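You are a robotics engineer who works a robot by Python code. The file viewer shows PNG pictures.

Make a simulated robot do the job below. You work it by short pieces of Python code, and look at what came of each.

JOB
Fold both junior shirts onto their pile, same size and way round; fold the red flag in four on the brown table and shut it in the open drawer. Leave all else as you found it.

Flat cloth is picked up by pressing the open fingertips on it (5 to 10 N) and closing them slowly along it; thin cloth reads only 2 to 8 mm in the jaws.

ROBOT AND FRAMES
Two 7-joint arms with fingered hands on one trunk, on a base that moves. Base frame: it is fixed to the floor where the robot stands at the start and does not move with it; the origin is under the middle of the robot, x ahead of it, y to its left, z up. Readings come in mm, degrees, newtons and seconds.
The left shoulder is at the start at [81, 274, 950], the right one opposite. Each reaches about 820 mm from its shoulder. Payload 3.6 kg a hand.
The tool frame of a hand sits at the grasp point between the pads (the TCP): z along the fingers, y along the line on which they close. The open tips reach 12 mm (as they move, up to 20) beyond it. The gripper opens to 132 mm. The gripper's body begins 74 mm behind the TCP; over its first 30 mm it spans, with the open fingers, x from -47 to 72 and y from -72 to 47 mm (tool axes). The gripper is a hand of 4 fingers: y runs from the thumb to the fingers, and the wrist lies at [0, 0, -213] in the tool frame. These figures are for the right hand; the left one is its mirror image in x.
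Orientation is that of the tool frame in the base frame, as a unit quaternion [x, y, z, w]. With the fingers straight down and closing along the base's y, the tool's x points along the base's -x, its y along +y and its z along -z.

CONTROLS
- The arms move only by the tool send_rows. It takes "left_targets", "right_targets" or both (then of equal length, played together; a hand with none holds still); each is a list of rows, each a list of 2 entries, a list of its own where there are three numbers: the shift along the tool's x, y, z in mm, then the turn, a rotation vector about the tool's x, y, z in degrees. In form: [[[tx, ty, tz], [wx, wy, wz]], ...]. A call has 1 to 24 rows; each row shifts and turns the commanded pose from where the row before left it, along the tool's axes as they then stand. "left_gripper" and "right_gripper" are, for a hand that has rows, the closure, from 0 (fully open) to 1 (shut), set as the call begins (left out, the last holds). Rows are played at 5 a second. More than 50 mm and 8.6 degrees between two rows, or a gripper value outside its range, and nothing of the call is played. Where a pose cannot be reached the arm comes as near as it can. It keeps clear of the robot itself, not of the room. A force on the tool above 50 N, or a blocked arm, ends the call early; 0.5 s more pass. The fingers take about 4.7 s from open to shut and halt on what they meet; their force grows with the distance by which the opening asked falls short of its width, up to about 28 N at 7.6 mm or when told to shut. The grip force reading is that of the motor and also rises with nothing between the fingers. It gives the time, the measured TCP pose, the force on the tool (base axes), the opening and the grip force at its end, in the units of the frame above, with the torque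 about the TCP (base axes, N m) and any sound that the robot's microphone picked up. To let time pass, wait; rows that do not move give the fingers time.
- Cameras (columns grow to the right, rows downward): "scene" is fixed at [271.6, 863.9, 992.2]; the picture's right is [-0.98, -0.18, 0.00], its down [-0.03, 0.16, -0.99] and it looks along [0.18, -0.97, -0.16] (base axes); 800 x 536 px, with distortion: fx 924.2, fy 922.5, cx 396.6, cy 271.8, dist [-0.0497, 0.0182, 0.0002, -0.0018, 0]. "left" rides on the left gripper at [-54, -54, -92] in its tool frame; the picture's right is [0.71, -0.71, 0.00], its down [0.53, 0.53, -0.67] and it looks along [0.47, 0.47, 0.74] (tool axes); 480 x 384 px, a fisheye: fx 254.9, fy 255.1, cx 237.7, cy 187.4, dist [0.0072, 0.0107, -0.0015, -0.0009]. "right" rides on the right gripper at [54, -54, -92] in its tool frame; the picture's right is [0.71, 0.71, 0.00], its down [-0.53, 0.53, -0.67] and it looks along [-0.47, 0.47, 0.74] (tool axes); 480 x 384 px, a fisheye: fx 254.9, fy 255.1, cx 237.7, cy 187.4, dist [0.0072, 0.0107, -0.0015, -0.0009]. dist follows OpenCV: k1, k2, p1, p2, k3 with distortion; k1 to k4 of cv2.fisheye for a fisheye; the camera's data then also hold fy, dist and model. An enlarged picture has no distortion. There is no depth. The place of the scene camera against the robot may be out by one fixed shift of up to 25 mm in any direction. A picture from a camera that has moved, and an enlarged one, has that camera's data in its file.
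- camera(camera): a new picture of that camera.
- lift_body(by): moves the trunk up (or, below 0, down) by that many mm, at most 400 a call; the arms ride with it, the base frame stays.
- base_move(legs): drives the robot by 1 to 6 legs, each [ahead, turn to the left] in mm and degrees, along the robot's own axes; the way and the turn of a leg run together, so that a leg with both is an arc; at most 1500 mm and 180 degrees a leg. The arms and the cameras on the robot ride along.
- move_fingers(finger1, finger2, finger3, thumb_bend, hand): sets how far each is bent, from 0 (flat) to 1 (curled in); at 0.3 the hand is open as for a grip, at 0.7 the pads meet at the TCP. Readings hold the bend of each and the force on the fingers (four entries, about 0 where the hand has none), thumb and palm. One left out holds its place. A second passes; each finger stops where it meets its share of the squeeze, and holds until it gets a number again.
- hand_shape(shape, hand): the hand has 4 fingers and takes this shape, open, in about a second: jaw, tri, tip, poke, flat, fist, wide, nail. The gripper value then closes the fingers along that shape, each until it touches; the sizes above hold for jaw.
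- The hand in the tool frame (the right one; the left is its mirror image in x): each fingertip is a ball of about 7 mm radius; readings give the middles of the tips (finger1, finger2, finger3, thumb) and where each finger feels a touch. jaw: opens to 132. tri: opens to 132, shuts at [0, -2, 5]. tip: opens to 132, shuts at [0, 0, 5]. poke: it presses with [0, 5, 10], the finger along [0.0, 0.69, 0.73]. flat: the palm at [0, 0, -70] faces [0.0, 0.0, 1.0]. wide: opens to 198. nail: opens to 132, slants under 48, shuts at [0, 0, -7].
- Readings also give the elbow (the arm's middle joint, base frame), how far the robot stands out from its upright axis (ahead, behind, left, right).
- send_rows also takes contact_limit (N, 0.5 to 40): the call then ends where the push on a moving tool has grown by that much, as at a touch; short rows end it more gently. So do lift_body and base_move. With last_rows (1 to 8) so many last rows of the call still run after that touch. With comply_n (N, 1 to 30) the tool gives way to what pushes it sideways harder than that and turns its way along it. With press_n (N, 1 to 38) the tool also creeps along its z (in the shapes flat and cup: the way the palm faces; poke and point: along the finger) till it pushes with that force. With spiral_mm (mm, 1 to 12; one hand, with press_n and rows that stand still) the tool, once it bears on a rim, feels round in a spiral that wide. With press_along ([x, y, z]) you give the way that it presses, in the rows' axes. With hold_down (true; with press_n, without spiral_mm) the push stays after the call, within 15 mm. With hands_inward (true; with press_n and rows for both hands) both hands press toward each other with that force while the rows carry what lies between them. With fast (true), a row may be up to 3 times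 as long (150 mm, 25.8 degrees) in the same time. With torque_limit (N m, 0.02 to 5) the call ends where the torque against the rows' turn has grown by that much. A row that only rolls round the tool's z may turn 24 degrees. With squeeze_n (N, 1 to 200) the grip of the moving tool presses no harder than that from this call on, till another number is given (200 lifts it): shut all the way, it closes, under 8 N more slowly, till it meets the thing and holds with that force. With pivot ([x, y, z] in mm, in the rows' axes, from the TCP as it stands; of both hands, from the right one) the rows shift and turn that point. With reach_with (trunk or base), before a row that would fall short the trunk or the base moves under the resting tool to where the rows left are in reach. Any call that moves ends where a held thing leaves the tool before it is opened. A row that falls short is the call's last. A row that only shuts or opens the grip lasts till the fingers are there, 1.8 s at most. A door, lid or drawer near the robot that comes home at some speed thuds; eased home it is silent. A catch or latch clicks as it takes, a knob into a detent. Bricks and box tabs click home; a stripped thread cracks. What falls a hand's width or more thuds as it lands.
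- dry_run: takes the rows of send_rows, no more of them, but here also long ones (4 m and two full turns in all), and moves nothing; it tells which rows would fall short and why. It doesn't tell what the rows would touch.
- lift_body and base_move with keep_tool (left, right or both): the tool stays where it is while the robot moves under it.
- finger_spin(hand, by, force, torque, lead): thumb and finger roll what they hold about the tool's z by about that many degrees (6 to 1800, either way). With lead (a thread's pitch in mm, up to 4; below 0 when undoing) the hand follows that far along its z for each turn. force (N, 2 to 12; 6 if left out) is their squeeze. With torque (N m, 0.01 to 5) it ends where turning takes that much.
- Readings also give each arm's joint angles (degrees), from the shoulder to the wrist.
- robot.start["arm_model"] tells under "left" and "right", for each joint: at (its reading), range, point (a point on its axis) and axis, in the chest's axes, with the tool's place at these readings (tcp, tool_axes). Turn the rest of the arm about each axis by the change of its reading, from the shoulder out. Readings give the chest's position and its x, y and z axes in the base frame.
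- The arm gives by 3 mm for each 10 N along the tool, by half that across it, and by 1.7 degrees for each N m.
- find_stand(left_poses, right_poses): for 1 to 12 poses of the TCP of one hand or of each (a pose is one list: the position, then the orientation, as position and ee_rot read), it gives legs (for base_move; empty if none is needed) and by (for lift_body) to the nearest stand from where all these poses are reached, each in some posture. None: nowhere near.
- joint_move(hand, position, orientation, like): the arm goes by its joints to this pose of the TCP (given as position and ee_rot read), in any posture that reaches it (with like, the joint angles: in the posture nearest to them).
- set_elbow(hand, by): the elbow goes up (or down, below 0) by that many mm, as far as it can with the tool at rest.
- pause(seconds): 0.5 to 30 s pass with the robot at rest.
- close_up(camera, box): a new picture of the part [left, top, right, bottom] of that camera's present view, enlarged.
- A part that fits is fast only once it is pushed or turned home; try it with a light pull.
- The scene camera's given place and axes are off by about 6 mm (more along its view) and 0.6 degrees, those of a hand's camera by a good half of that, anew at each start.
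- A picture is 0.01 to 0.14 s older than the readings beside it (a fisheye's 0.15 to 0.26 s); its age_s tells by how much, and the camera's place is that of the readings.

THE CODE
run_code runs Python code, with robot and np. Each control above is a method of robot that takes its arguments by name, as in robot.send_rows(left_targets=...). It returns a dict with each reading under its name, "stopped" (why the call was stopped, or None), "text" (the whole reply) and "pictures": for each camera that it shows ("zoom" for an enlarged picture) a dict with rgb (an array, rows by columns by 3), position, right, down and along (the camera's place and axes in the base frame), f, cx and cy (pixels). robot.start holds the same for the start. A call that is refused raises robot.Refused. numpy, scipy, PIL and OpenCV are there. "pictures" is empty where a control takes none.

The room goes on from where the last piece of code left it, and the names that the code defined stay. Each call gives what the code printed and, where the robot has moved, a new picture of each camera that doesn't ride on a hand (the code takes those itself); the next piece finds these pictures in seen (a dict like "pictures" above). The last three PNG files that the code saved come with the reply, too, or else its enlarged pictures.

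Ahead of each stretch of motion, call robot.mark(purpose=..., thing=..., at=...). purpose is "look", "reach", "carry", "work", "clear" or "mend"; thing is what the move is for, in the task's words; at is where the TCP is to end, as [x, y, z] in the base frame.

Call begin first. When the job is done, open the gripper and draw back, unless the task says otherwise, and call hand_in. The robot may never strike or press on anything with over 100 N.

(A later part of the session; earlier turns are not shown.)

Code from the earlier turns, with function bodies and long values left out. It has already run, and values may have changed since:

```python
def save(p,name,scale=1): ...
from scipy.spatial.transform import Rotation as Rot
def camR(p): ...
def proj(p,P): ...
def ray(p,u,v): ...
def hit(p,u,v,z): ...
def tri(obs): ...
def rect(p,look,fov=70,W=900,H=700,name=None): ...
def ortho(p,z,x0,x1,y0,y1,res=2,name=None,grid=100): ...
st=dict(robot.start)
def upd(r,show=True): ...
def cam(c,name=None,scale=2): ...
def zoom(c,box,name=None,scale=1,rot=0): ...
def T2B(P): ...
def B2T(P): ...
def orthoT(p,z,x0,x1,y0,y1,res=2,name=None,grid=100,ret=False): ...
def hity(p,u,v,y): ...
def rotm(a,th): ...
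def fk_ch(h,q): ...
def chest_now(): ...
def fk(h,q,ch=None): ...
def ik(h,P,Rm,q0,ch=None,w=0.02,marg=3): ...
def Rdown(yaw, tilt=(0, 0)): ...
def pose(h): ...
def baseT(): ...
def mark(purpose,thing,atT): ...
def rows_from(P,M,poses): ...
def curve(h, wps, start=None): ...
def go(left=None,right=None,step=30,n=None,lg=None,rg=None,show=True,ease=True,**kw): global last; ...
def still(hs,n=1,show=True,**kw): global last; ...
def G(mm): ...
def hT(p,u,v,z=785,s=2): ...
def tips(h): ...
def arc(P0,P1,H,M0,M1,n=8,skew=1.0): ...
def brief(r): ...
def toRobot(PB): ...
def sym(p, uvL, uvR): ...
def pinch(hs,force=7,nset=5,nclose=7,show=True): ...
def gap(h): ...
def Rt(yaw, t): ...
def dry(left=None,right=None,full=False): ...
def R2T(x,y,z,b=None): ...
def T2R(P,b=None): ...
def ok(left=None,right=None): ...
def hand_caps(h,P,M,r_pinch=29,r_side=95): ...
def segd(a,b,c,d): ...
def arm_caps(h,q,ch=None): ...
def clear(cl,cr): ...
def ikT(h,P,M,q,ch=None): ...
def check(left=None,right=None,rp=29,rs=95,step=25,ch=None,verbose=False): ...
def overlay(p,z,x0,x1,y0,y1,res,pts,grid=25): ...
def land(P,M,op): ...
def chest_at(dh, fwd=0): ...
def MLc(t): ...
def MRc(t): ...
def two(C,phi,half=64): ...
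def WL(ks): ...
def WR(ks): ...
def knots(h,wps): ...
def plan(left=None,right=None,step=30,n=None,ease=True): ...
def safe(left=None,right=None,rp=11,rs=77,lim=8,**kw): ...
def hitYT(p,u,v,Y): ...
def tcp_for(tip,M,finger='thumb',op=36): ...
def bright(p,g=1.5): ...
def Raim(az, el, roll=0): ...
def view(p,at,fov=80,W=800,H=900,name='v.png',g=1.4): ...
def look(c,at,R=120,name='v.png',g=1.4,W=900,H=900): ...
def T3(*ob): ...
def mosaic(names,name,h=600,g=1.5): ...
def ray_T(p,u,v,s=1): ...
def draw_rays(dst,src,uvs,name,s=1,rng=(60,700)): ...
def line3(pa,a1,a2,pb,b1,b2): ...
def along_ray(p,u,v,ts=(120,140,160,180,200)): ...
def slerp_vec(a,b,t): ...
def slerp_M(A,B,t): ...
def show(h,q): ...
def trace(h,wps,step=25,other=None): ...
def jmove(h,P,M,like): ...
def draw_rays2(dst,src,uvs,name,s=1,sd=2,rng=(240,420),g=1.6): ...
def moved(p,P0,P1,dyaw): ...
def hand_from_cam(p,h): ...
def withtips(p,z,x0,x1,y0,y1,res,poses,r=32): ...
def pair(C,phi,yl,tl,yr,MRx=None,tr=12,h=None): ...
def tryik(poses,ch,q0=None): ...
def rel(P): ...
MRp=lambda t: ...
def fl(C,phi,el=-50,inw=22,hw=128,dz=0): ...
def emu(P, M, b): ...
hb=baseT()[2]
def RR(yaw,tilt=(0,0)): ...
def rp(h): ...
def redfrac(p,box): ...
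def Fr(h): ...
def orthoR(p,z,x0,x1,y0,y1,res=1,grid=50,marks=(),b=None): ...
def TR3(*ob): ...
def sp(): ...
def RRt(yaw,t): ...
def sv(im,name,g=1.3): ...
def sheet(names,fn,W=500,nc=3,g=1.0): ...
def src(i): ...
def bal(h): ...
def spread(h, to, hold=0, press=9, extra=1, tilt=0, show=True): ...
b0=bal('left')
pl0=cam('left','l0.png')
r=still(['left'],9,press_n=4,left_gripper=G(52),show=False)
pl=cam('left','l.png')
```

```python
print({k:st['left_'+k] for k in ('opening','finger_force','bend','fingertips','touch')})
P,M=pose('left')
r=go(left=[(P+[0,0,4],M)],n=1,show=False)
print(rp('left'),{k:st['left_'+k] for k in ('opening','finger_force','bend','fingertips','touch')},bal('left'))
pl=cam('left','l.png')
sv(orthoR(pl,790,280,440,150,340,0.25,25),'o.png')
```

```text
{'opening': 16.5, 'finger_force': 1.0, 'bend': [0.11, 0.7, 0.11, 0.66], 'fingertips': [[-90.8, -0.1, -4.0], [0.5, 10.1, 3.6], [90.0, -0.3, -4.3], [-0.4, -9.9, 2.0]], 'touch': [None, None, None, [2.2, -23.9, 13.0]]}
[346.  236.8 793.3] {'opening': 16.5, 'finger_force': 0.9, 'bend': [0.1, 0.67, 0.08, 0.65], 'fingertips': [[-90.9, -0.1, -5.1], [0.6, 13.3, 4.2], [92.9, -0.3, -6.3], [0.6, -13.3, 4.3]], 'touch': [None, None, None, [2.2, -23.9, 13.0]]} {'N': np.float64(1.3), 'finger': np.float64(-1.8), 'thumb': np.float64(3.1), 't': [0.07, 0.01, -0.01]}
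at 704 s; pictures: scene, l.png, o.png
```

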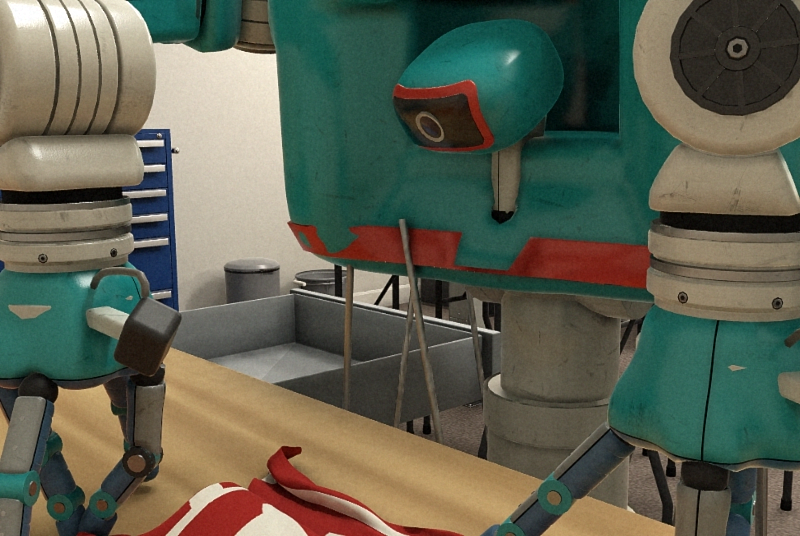

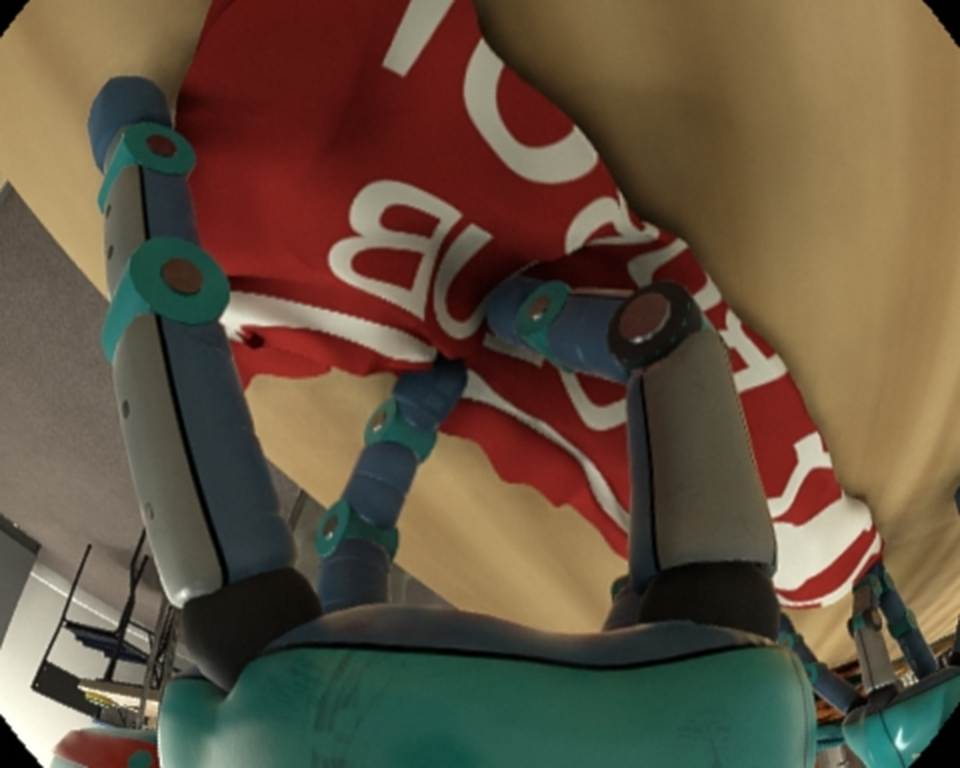

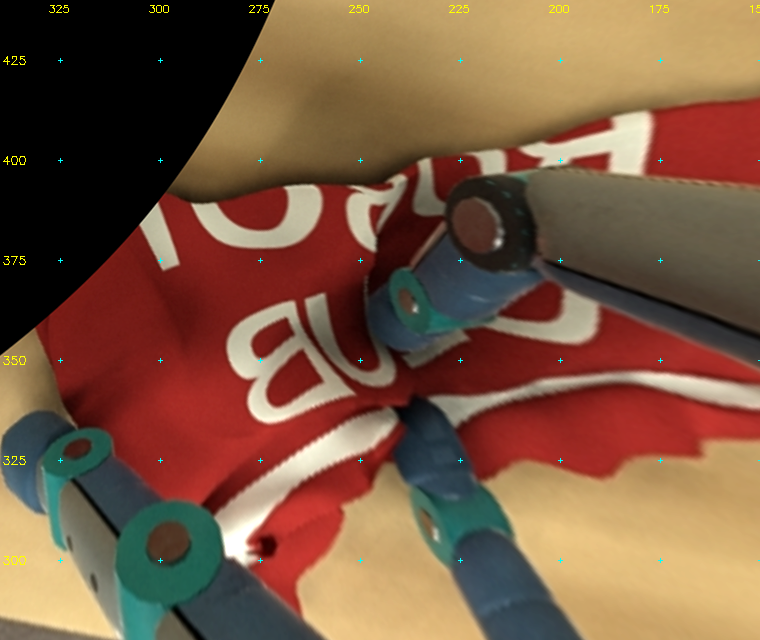

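```python
mark('mend','red flag',R2T(325,290,850))
Lw=[(R2T(346,238,830),RR(188)),(R2T(330,275,870),RR(190)),(R2T(318,290,860),RR(192))]
Rw=[(R2T(428,-38,835),RR(302)),(R2T(385,-35,875),RR(328)),(R2T(352,-22,865),RR(352))]
go(Lw[:1],Rw[:1],n=4,lg=G(40),show=False)
r=safe(Lw[1:],Rw[1:],rp=27,rs=95,step=20,rg=G(36),show=False)
print(rp('left'),rp('right'),gap('left'),gap('right'),st['left_bend'])
pl=cam('left','l.png'); pr=cam('right','r.png')
sv(np.vstack([orthoR(pl,795,250,500,-100,400,0.5),orthoR(pr,795,250,500,-100,400,0.5)]),'o.png')
```

```text
n 9 hands (109.1, 'sideA', 'sideA', 8) arms (169.3, 'fore', 'cam', 0) ik err 0.0 q end {'left': [61, 80, -61, 137, -94, 84, 83], 'right': [90, 29, -78, 109, -92, 85, -74]}
[8 rows] every row is in reach
[317.  290.3 859.9] [352.3 -21.5 865. ] 52.4 50.3 [0.06, 0.58, 0.06, 0.58]
at 709 s; pictures: scene, l.png, r.png, o.png
```

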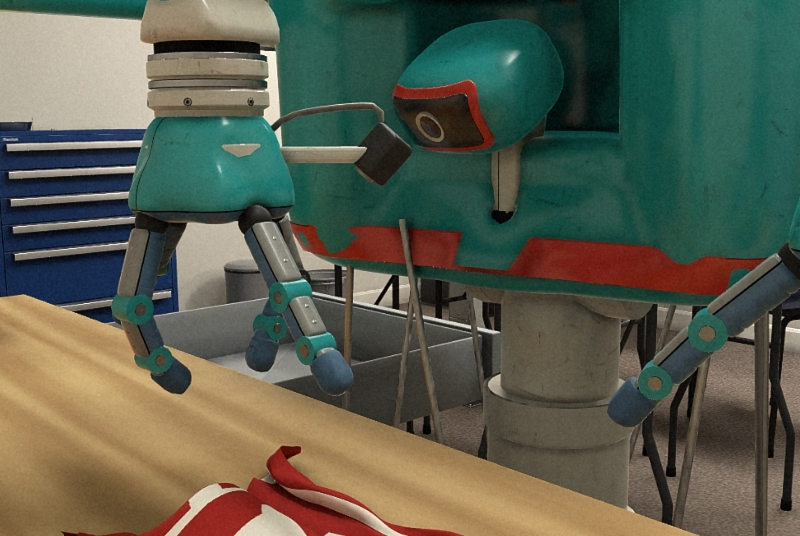

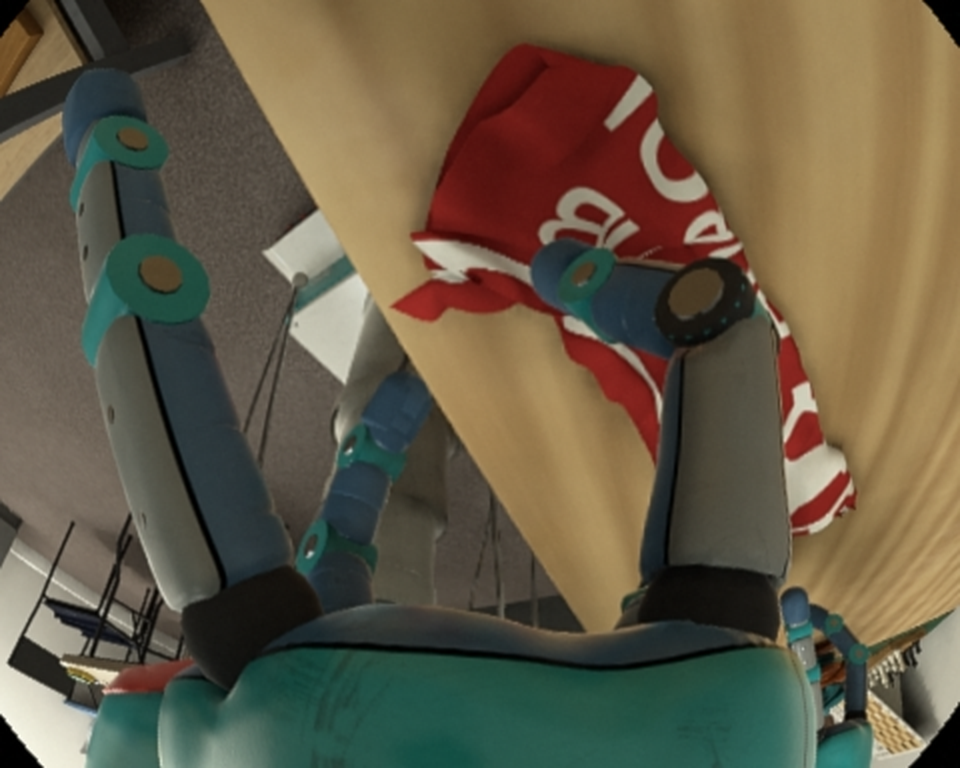

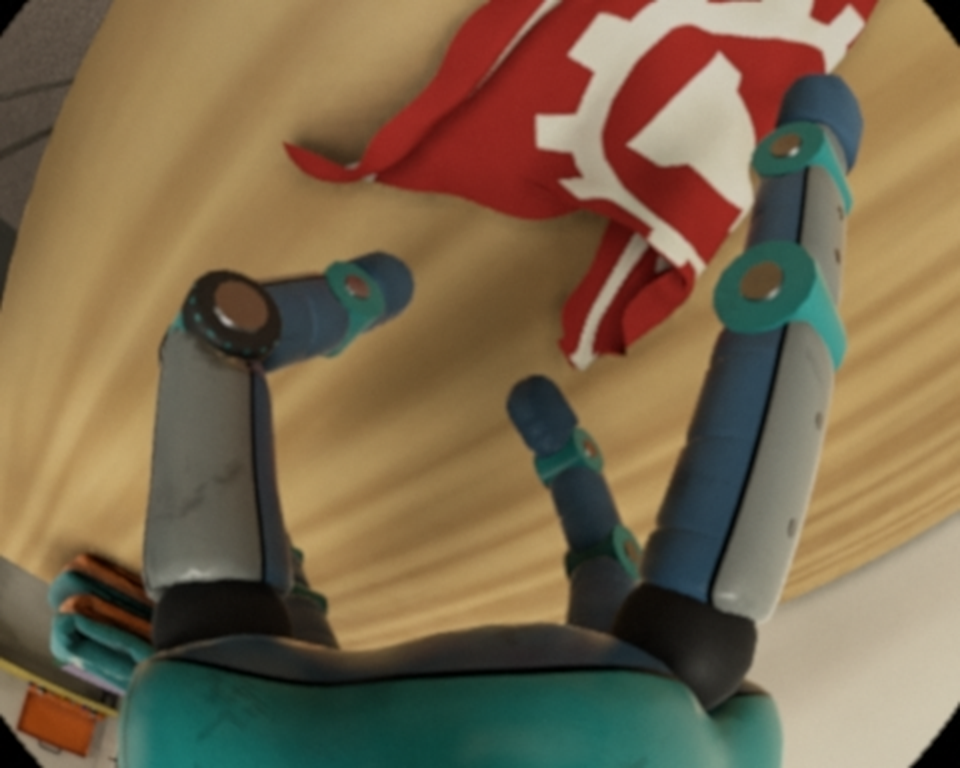

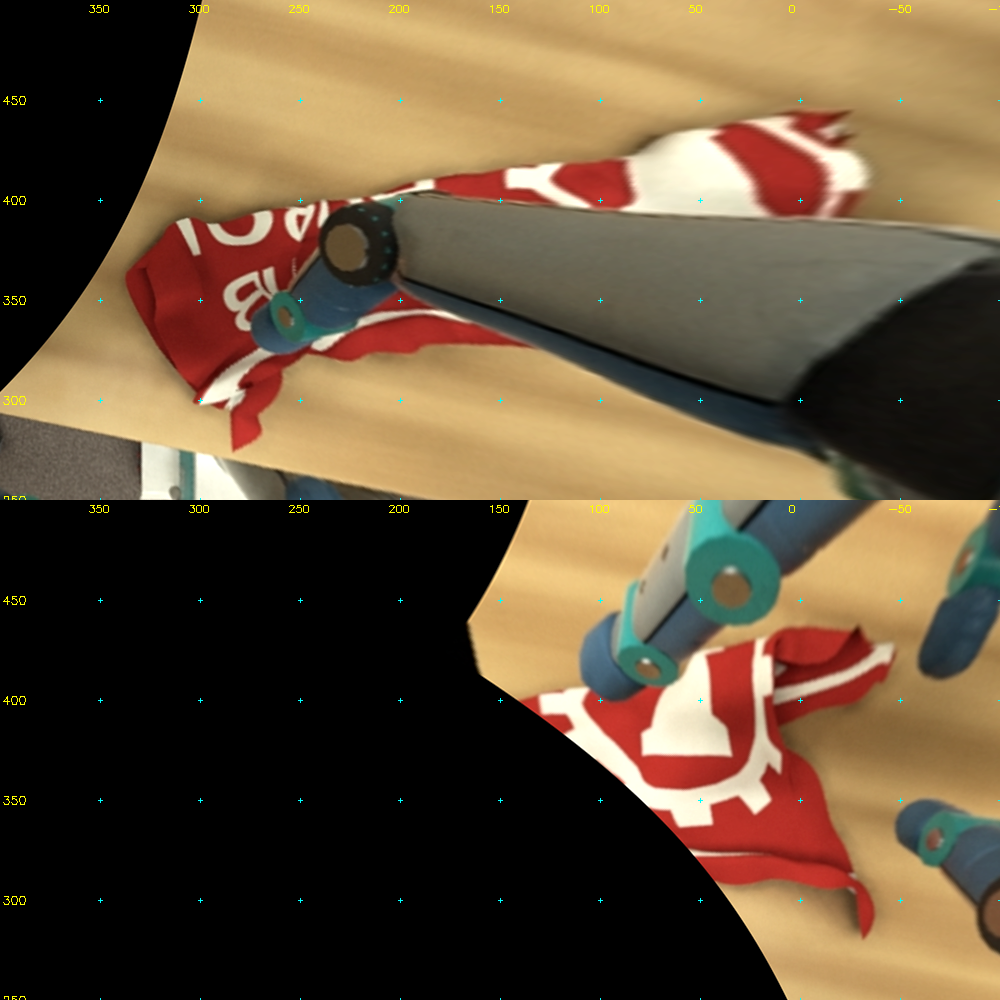

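```python
ps=seen['scene']; plA=pl; prA=pr
print('D tip',TR3((ps,300,448,1),(pr,288,143,2)))
z1=look('left',R2T(310,280,795),45,'v.png',1.5)
z2=look('right',R2T(310,0,795),60,'v2.png',1.4)
z3=zoom('scene',[40,400,480,536],'z.png',1.6)
```

```text
D tip (array([285.8, -34.2, 797.4]), array([5.2, 5.2]))
at 709 s; pictures: v.png, v2.png, z.png
```

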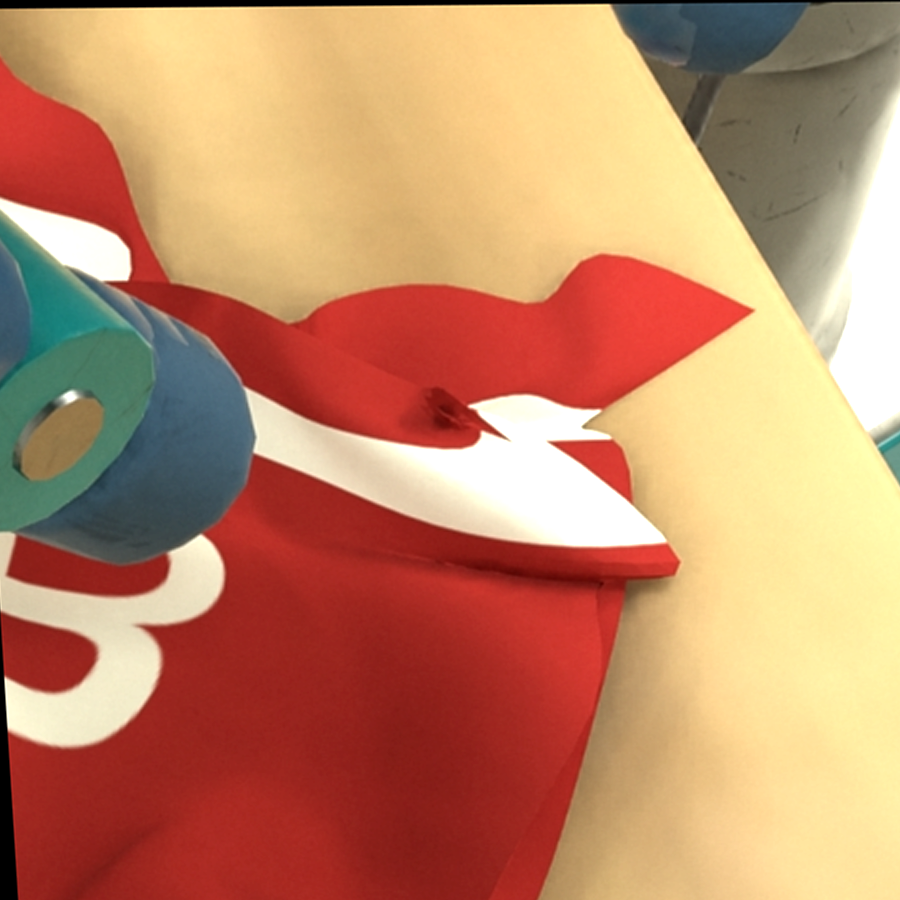

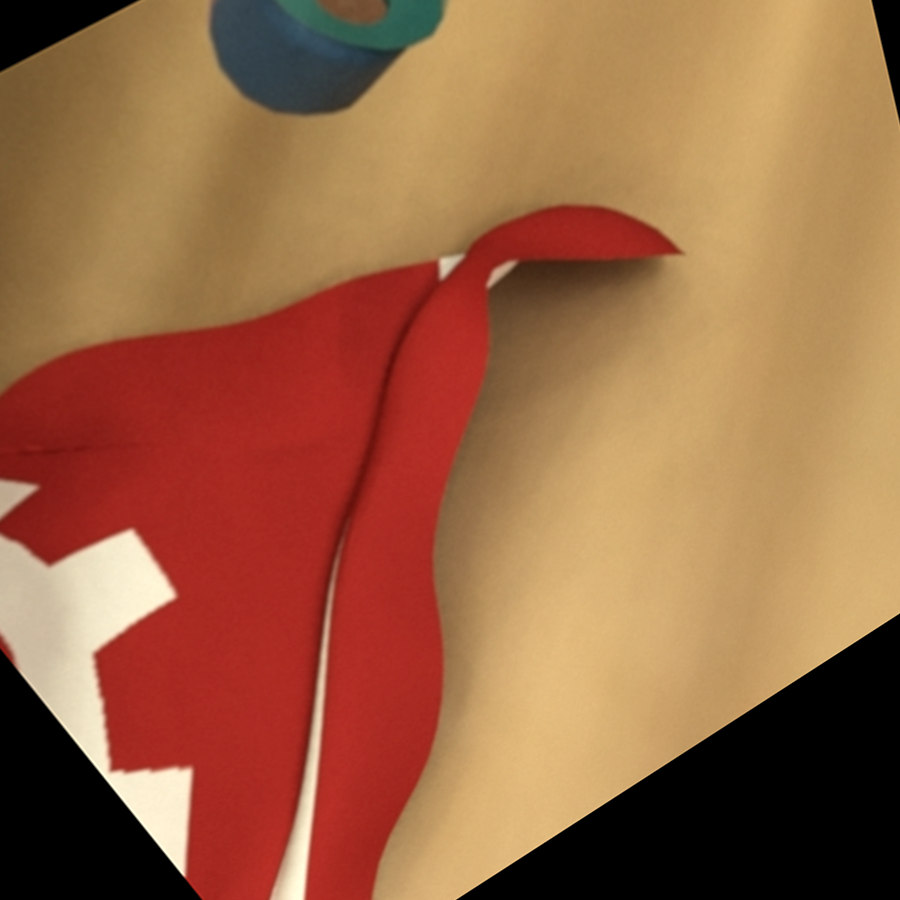

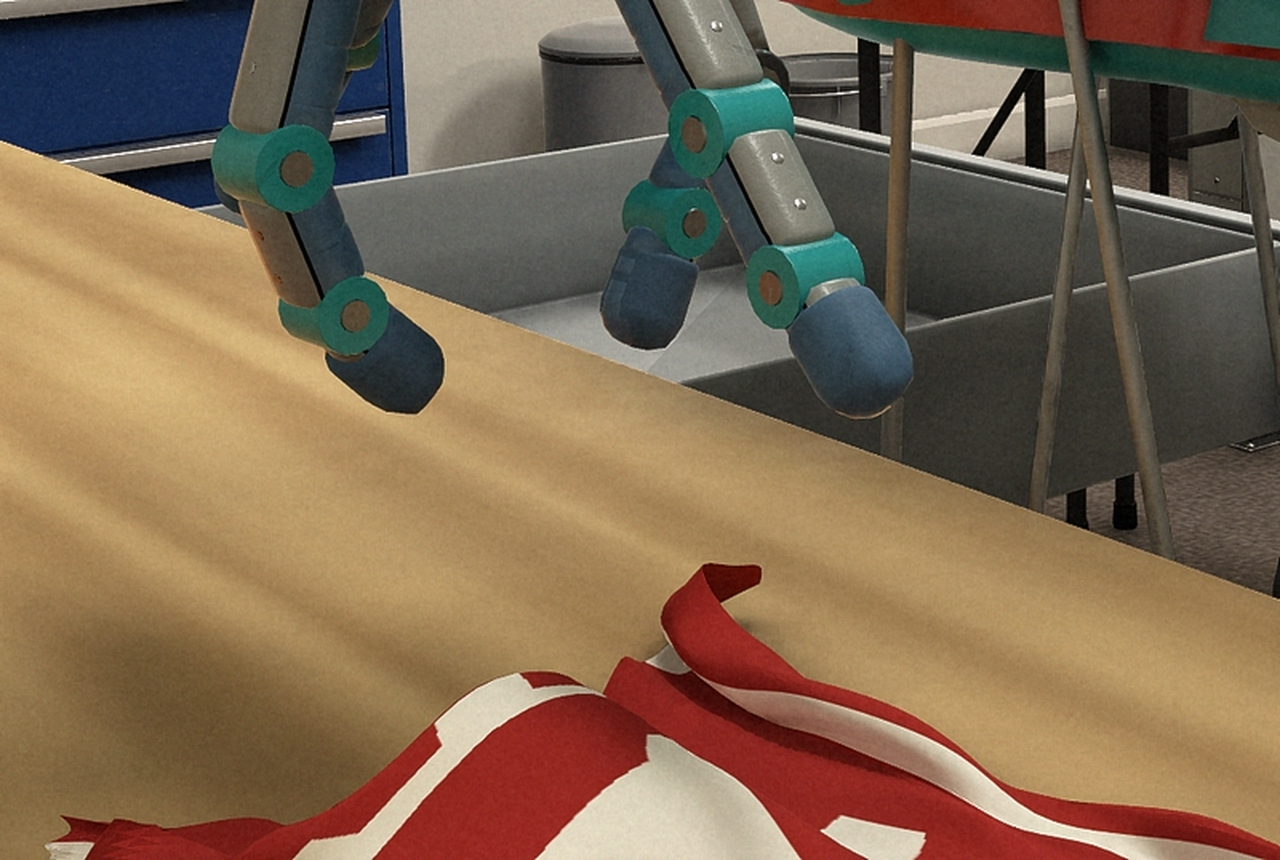

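```python
mark('reach','red flag',R2T(304,290,799))
r=safe([(R2T(304,290,828),RR(208))],[(R2T(309,-14,832),RR(356))],rp=27,rs=95,n=5,lg=G(22),rg=G(30),show=False)
print(rp('left'),rp('right'),gap('left'),gap('right'))
z1b=look('left',R2T(310,280,795),45,'v.png',1.5)
z2b=look('right',R2T(310,0,795),60,'v2.png',1.4)
```

```text
n 3 hands (105.5, 'sideA', 'sideA', 0) arms (189.8, 'fore', 'cam', 0) ik err 0.0 q end {'left': [55, 79, -62, 139, -101, 82, 101], 'right': [87, 25, -82, 114, -97, 83, -70]}
[2 rows] every row is in reach
[304.1 289.3 827.6] [309.1 -14.7 832. ] 33.3 43.0
at 710 s; pictures: scene, v.png, v2.png
```

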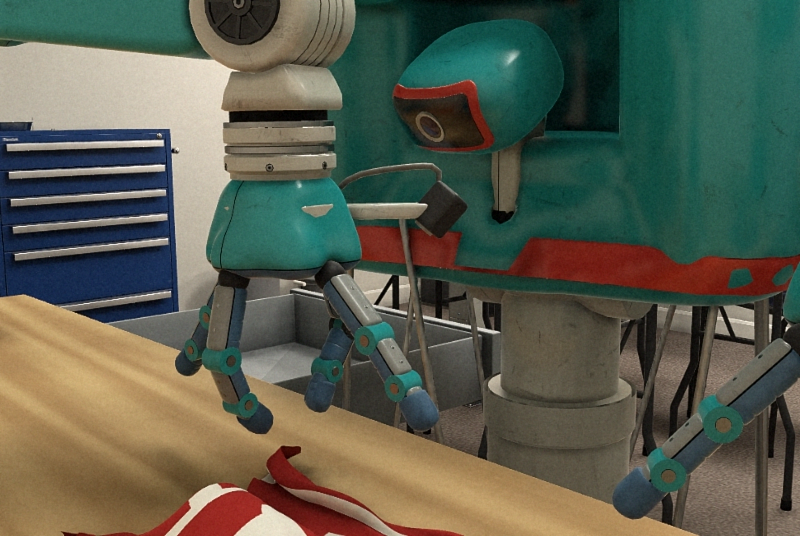

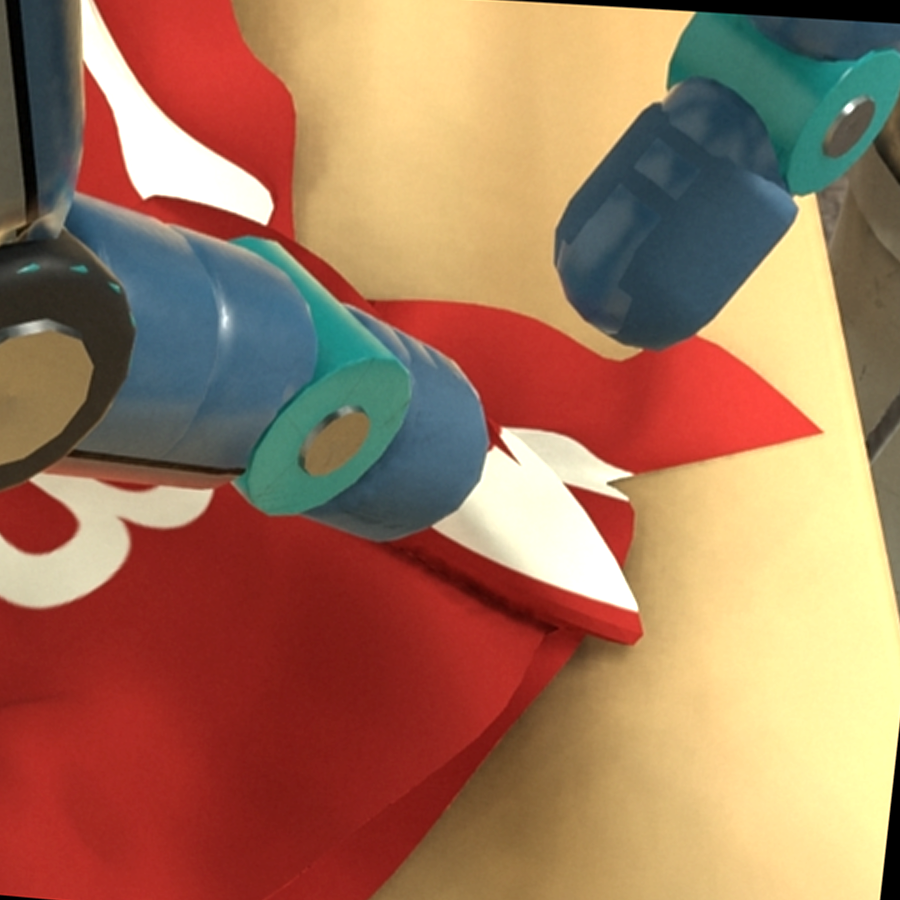

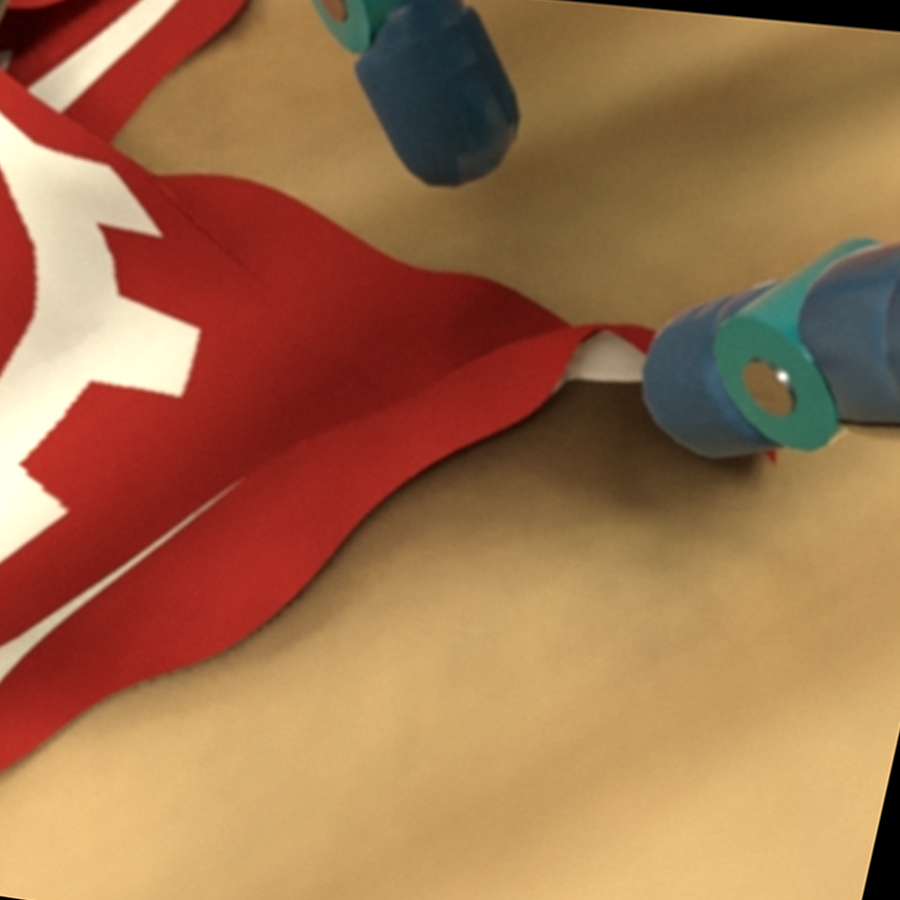

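```python
for nm,a,b in [('B pleat point',(667,545),(638,611)),('A tip',(753,310),(822,432)),('bottom stripe notch',(585,427),(609,484)),('B corner spike',(510,441),(520,462)),('top edge at pleat',(600,583),(553,630)),('B letter notch',(133,625),(120,518))]:
    print(nm,TR3((z1,*a,1),(z1b,*b,1)))
for nm,a,b in [('D tip',(684,253),(775,463)),('tooth1',(134,530),(201,329)),('tooth2',(177,597),(184,397))]:
    print(nm,TR3((z2,*a,1),(z2b,*b,1)))
```

```text
B pleat point (array([294.6, 297.1, 786.1]), array([0.3, 0.3]))
A tip (array([267.4, 277.7, 782.5]), array([0.1, 0.1]))
bottom stripe notch (array([292.6, 280.2, 783.5]), array([0., 0.]))
B corner spike (array([302.9, 280.5, 791.2]), array([0.2, 0.2]))
top edge at pleat (array([303.1, 297.1, 785.9]), array([0.1, 0.1]))
B letter notch (array([344.5, 273.6, 783.2]), array([0.1, 0.1]))
D tip (array([280.2, -31.3, 795. ]), array([0., 0.]))
tooth1 (array([351.7,  13.2, 789.2]), array([0.6, 0.6]))
tooth2 (array([345.1,  21.4, 787.1]), array([0.6, 0.6]))
at 710 s; pictures: none, as the robot has not moved
```

```python
TA=R2T(283,270,783); TD=R2T(308,-14,783); yawD=356+hb; b_old=baseT().copy()
mark('reach','red flag',TA+[0,0,14])
r=upd(robot.base_move(legs=[[-10,12]],keep_tool='both'),False); print(r['stopped'],baseT())
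hb=baseT()[2]; Rh=Rot.from_euler('z',hb,degrees=True).as_matrix()
print(T2R(TA).round(1),T2R(TD).round(1),rp('left'),rp('right'))
pl=cam('left','l.png'); pr=cam('right','r.png')
sv(np.hstack([orthoR(pl,785,270,430,150,330,0.3,25),orthoR(pr,790,240,400,-140,40,0.3,25)]),'o.png')
```

```text
None [-192.84  647.86   39.18 -909.18 -706.8 ]
[391.4 116.4 783. ] [313.9 -69.6 783. ] [416.4 125.  827.6] [ 279.8 -146.7  832.1]
at 713 s; pictures: scene, l.png, r.png, o.png
```

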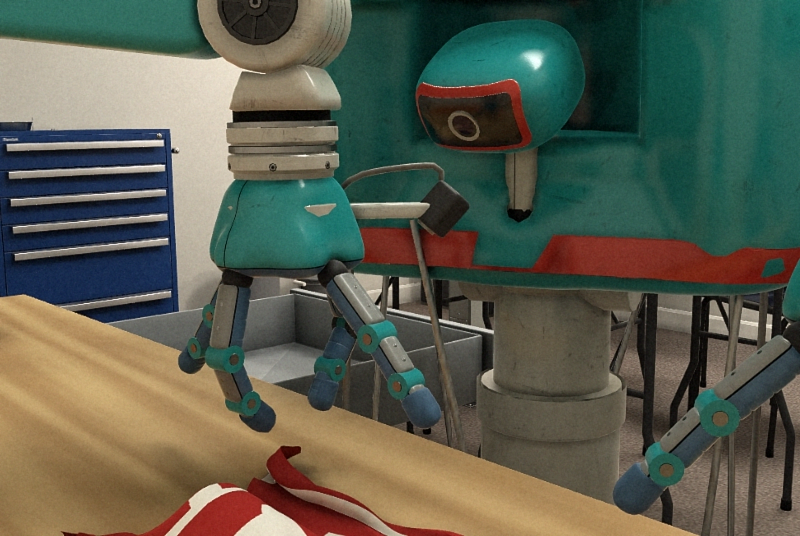

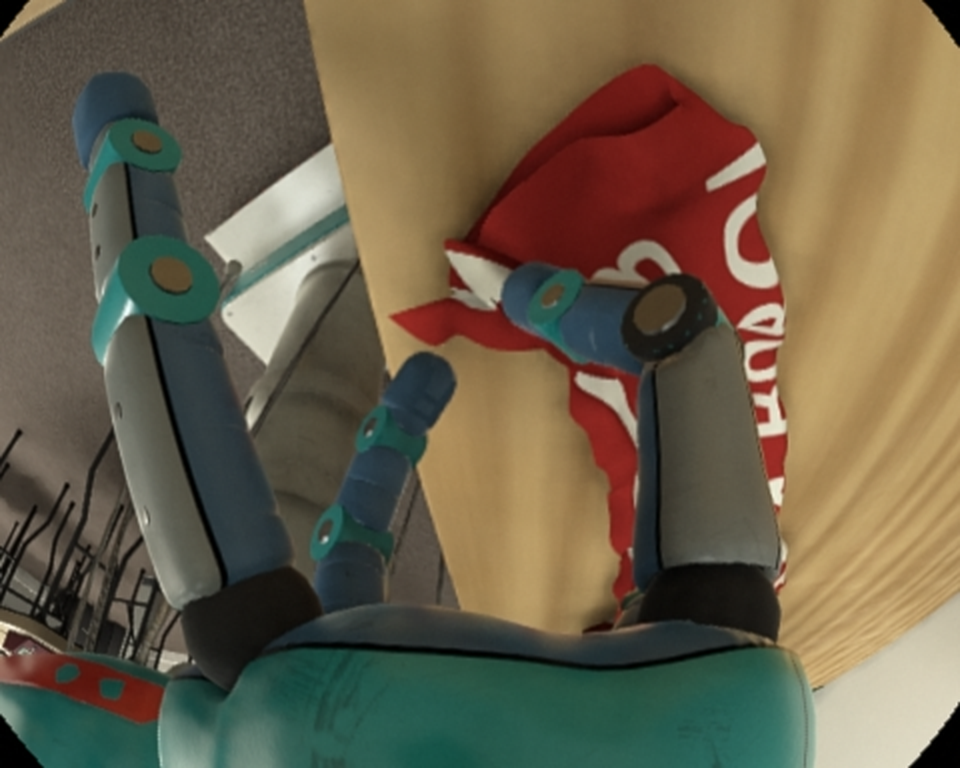

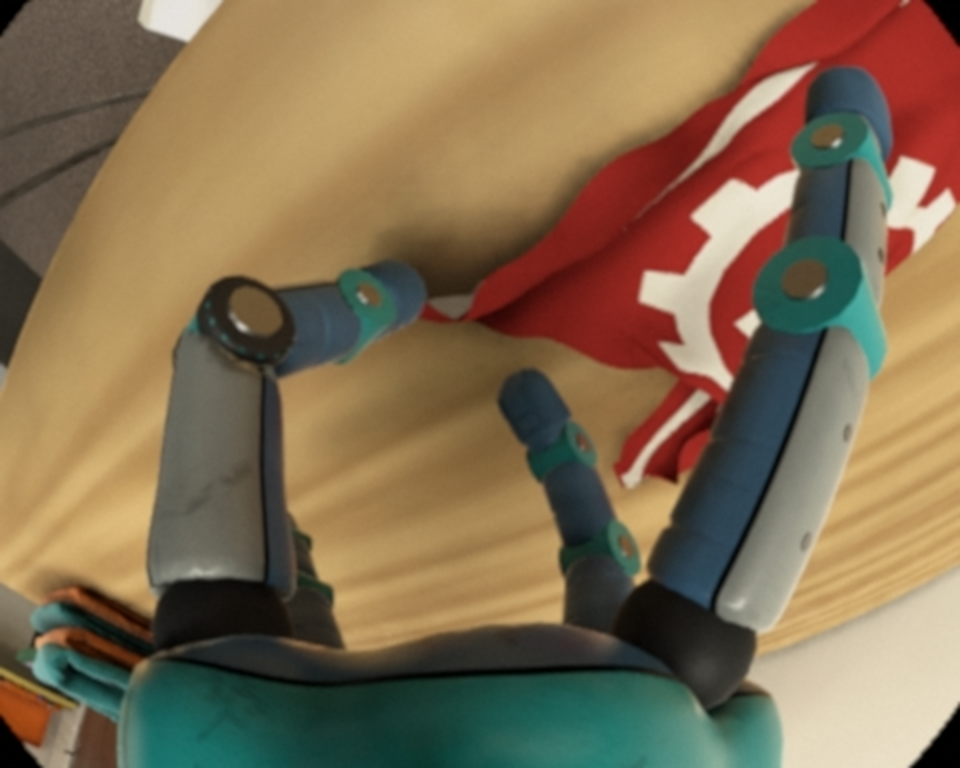

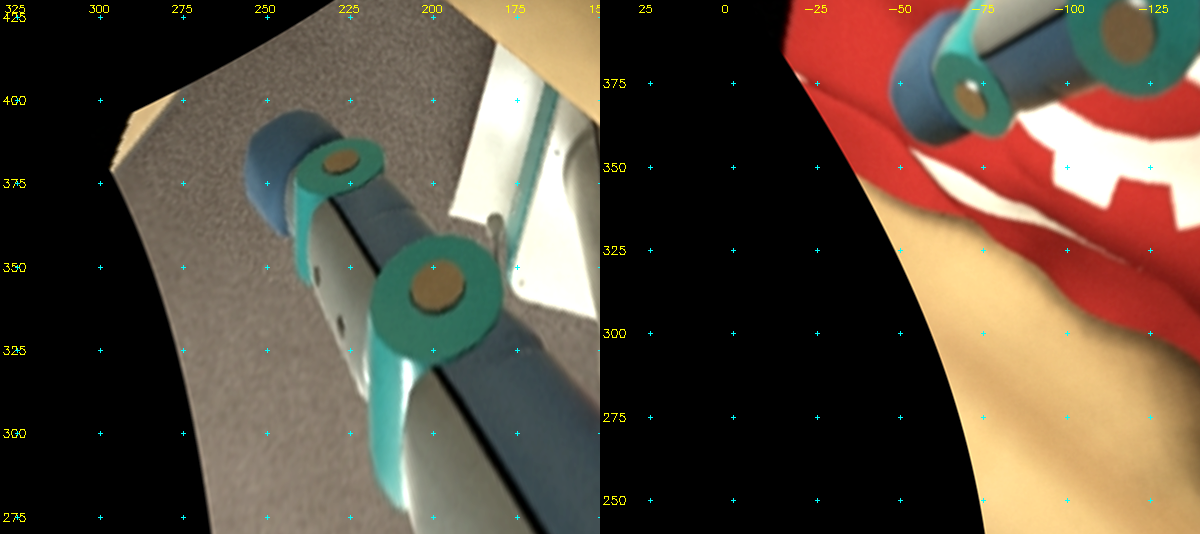

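```python
TA=52.6
b_old=np.array([-185.91,663.99,11.6]); pA=R2T(283,270,783,b_old); pD=R2T(308,-14,783,b_old)
hb=baseT()[2]; Rh=Rot.from_euler('z',hb,degrees=True).as_matrix(); print(baseT())
print(T2R(pA).round(1),T2R(pD).round(1),rp('left'),rp('right'))
def yawof(h):
    M=Rh.T@pose(h)[1]; return round(float(np.degrees(np.arctan2(M[1,1],M[0,1]))%360),1)
print(yawof('left'),yawof('right'))
sv(np.hstack([orthoR(pl,784,290,450,130,310,0.3,25),orthoR(pr,792,250,410,-140,40,0.3,25)]),'o.png')
```

```text
[-192.84  647.86   23.6 ]
[345.8 217.3 783. ] [311.2 -65.7 783. ] [367.5 232.3 827.6] [308.9 -66.1 832.1]
196.1 344.0
at 713 s; pictures: o.png
```

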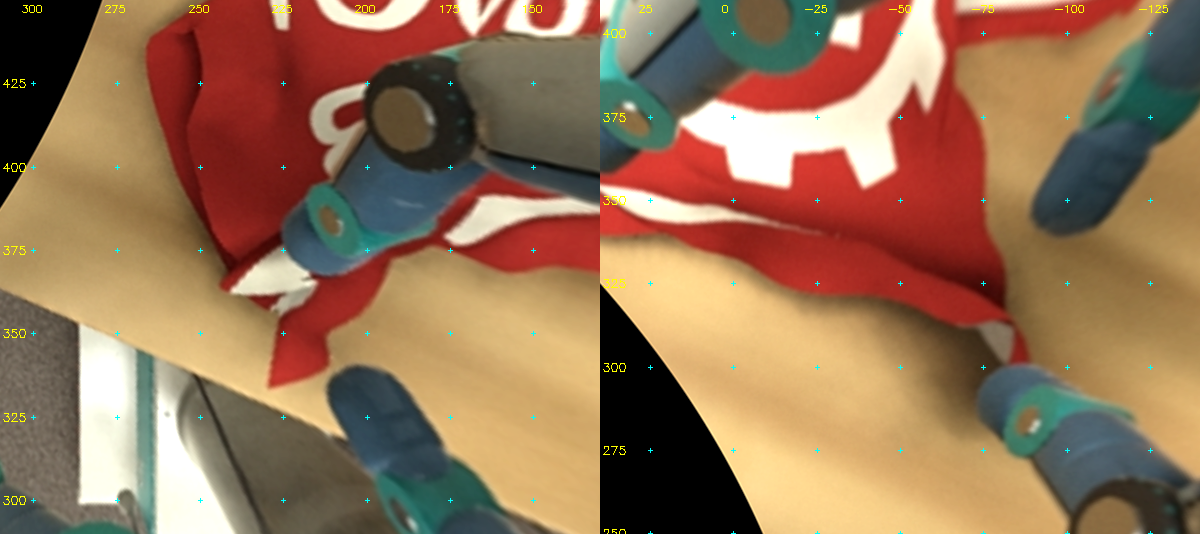

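```python
mark('reach','red flag',R2T(310,-68,797))
r=go([(R2T(350,221,814),RR(196)),(R2T(346,218,799),RR(196))],[(R2T(310,-68,815),RR(344)),(R2T(310,-68,800),RR(344))],n=6,lg=G(3),show=False)
still(['left','right'],3,press_n=6,show=False)
print(rp('left'),rp('right'),st['left_finger forces'],st['right_finger forces'])
mark('work','red flag',R2T(310,-68,797))
still(['right'],7,press_n=6,right_gripper=1,show=False); still(['right'],1,show=False)
print(gap('right'),st['right_finger_force'],Fr('left'),Fr('right'))
pl=cam('left','l.png'); pr=cam('right','r.png')
```

```text
[346.  217.3 793.6] [310.1 -68.2 794.7] [0.0, 0.1, 0.0, 0.1, 0.1, 0.0] [0.0, 0.0, 0.1, 0.1, 0.3, 0.0]
6.4 27.8 [-0.6 -0.   2. ] [-0.7  0.   1.2]
at 719 s; hardest force stop 73 N; pictures: scene, l.png, r.png
```

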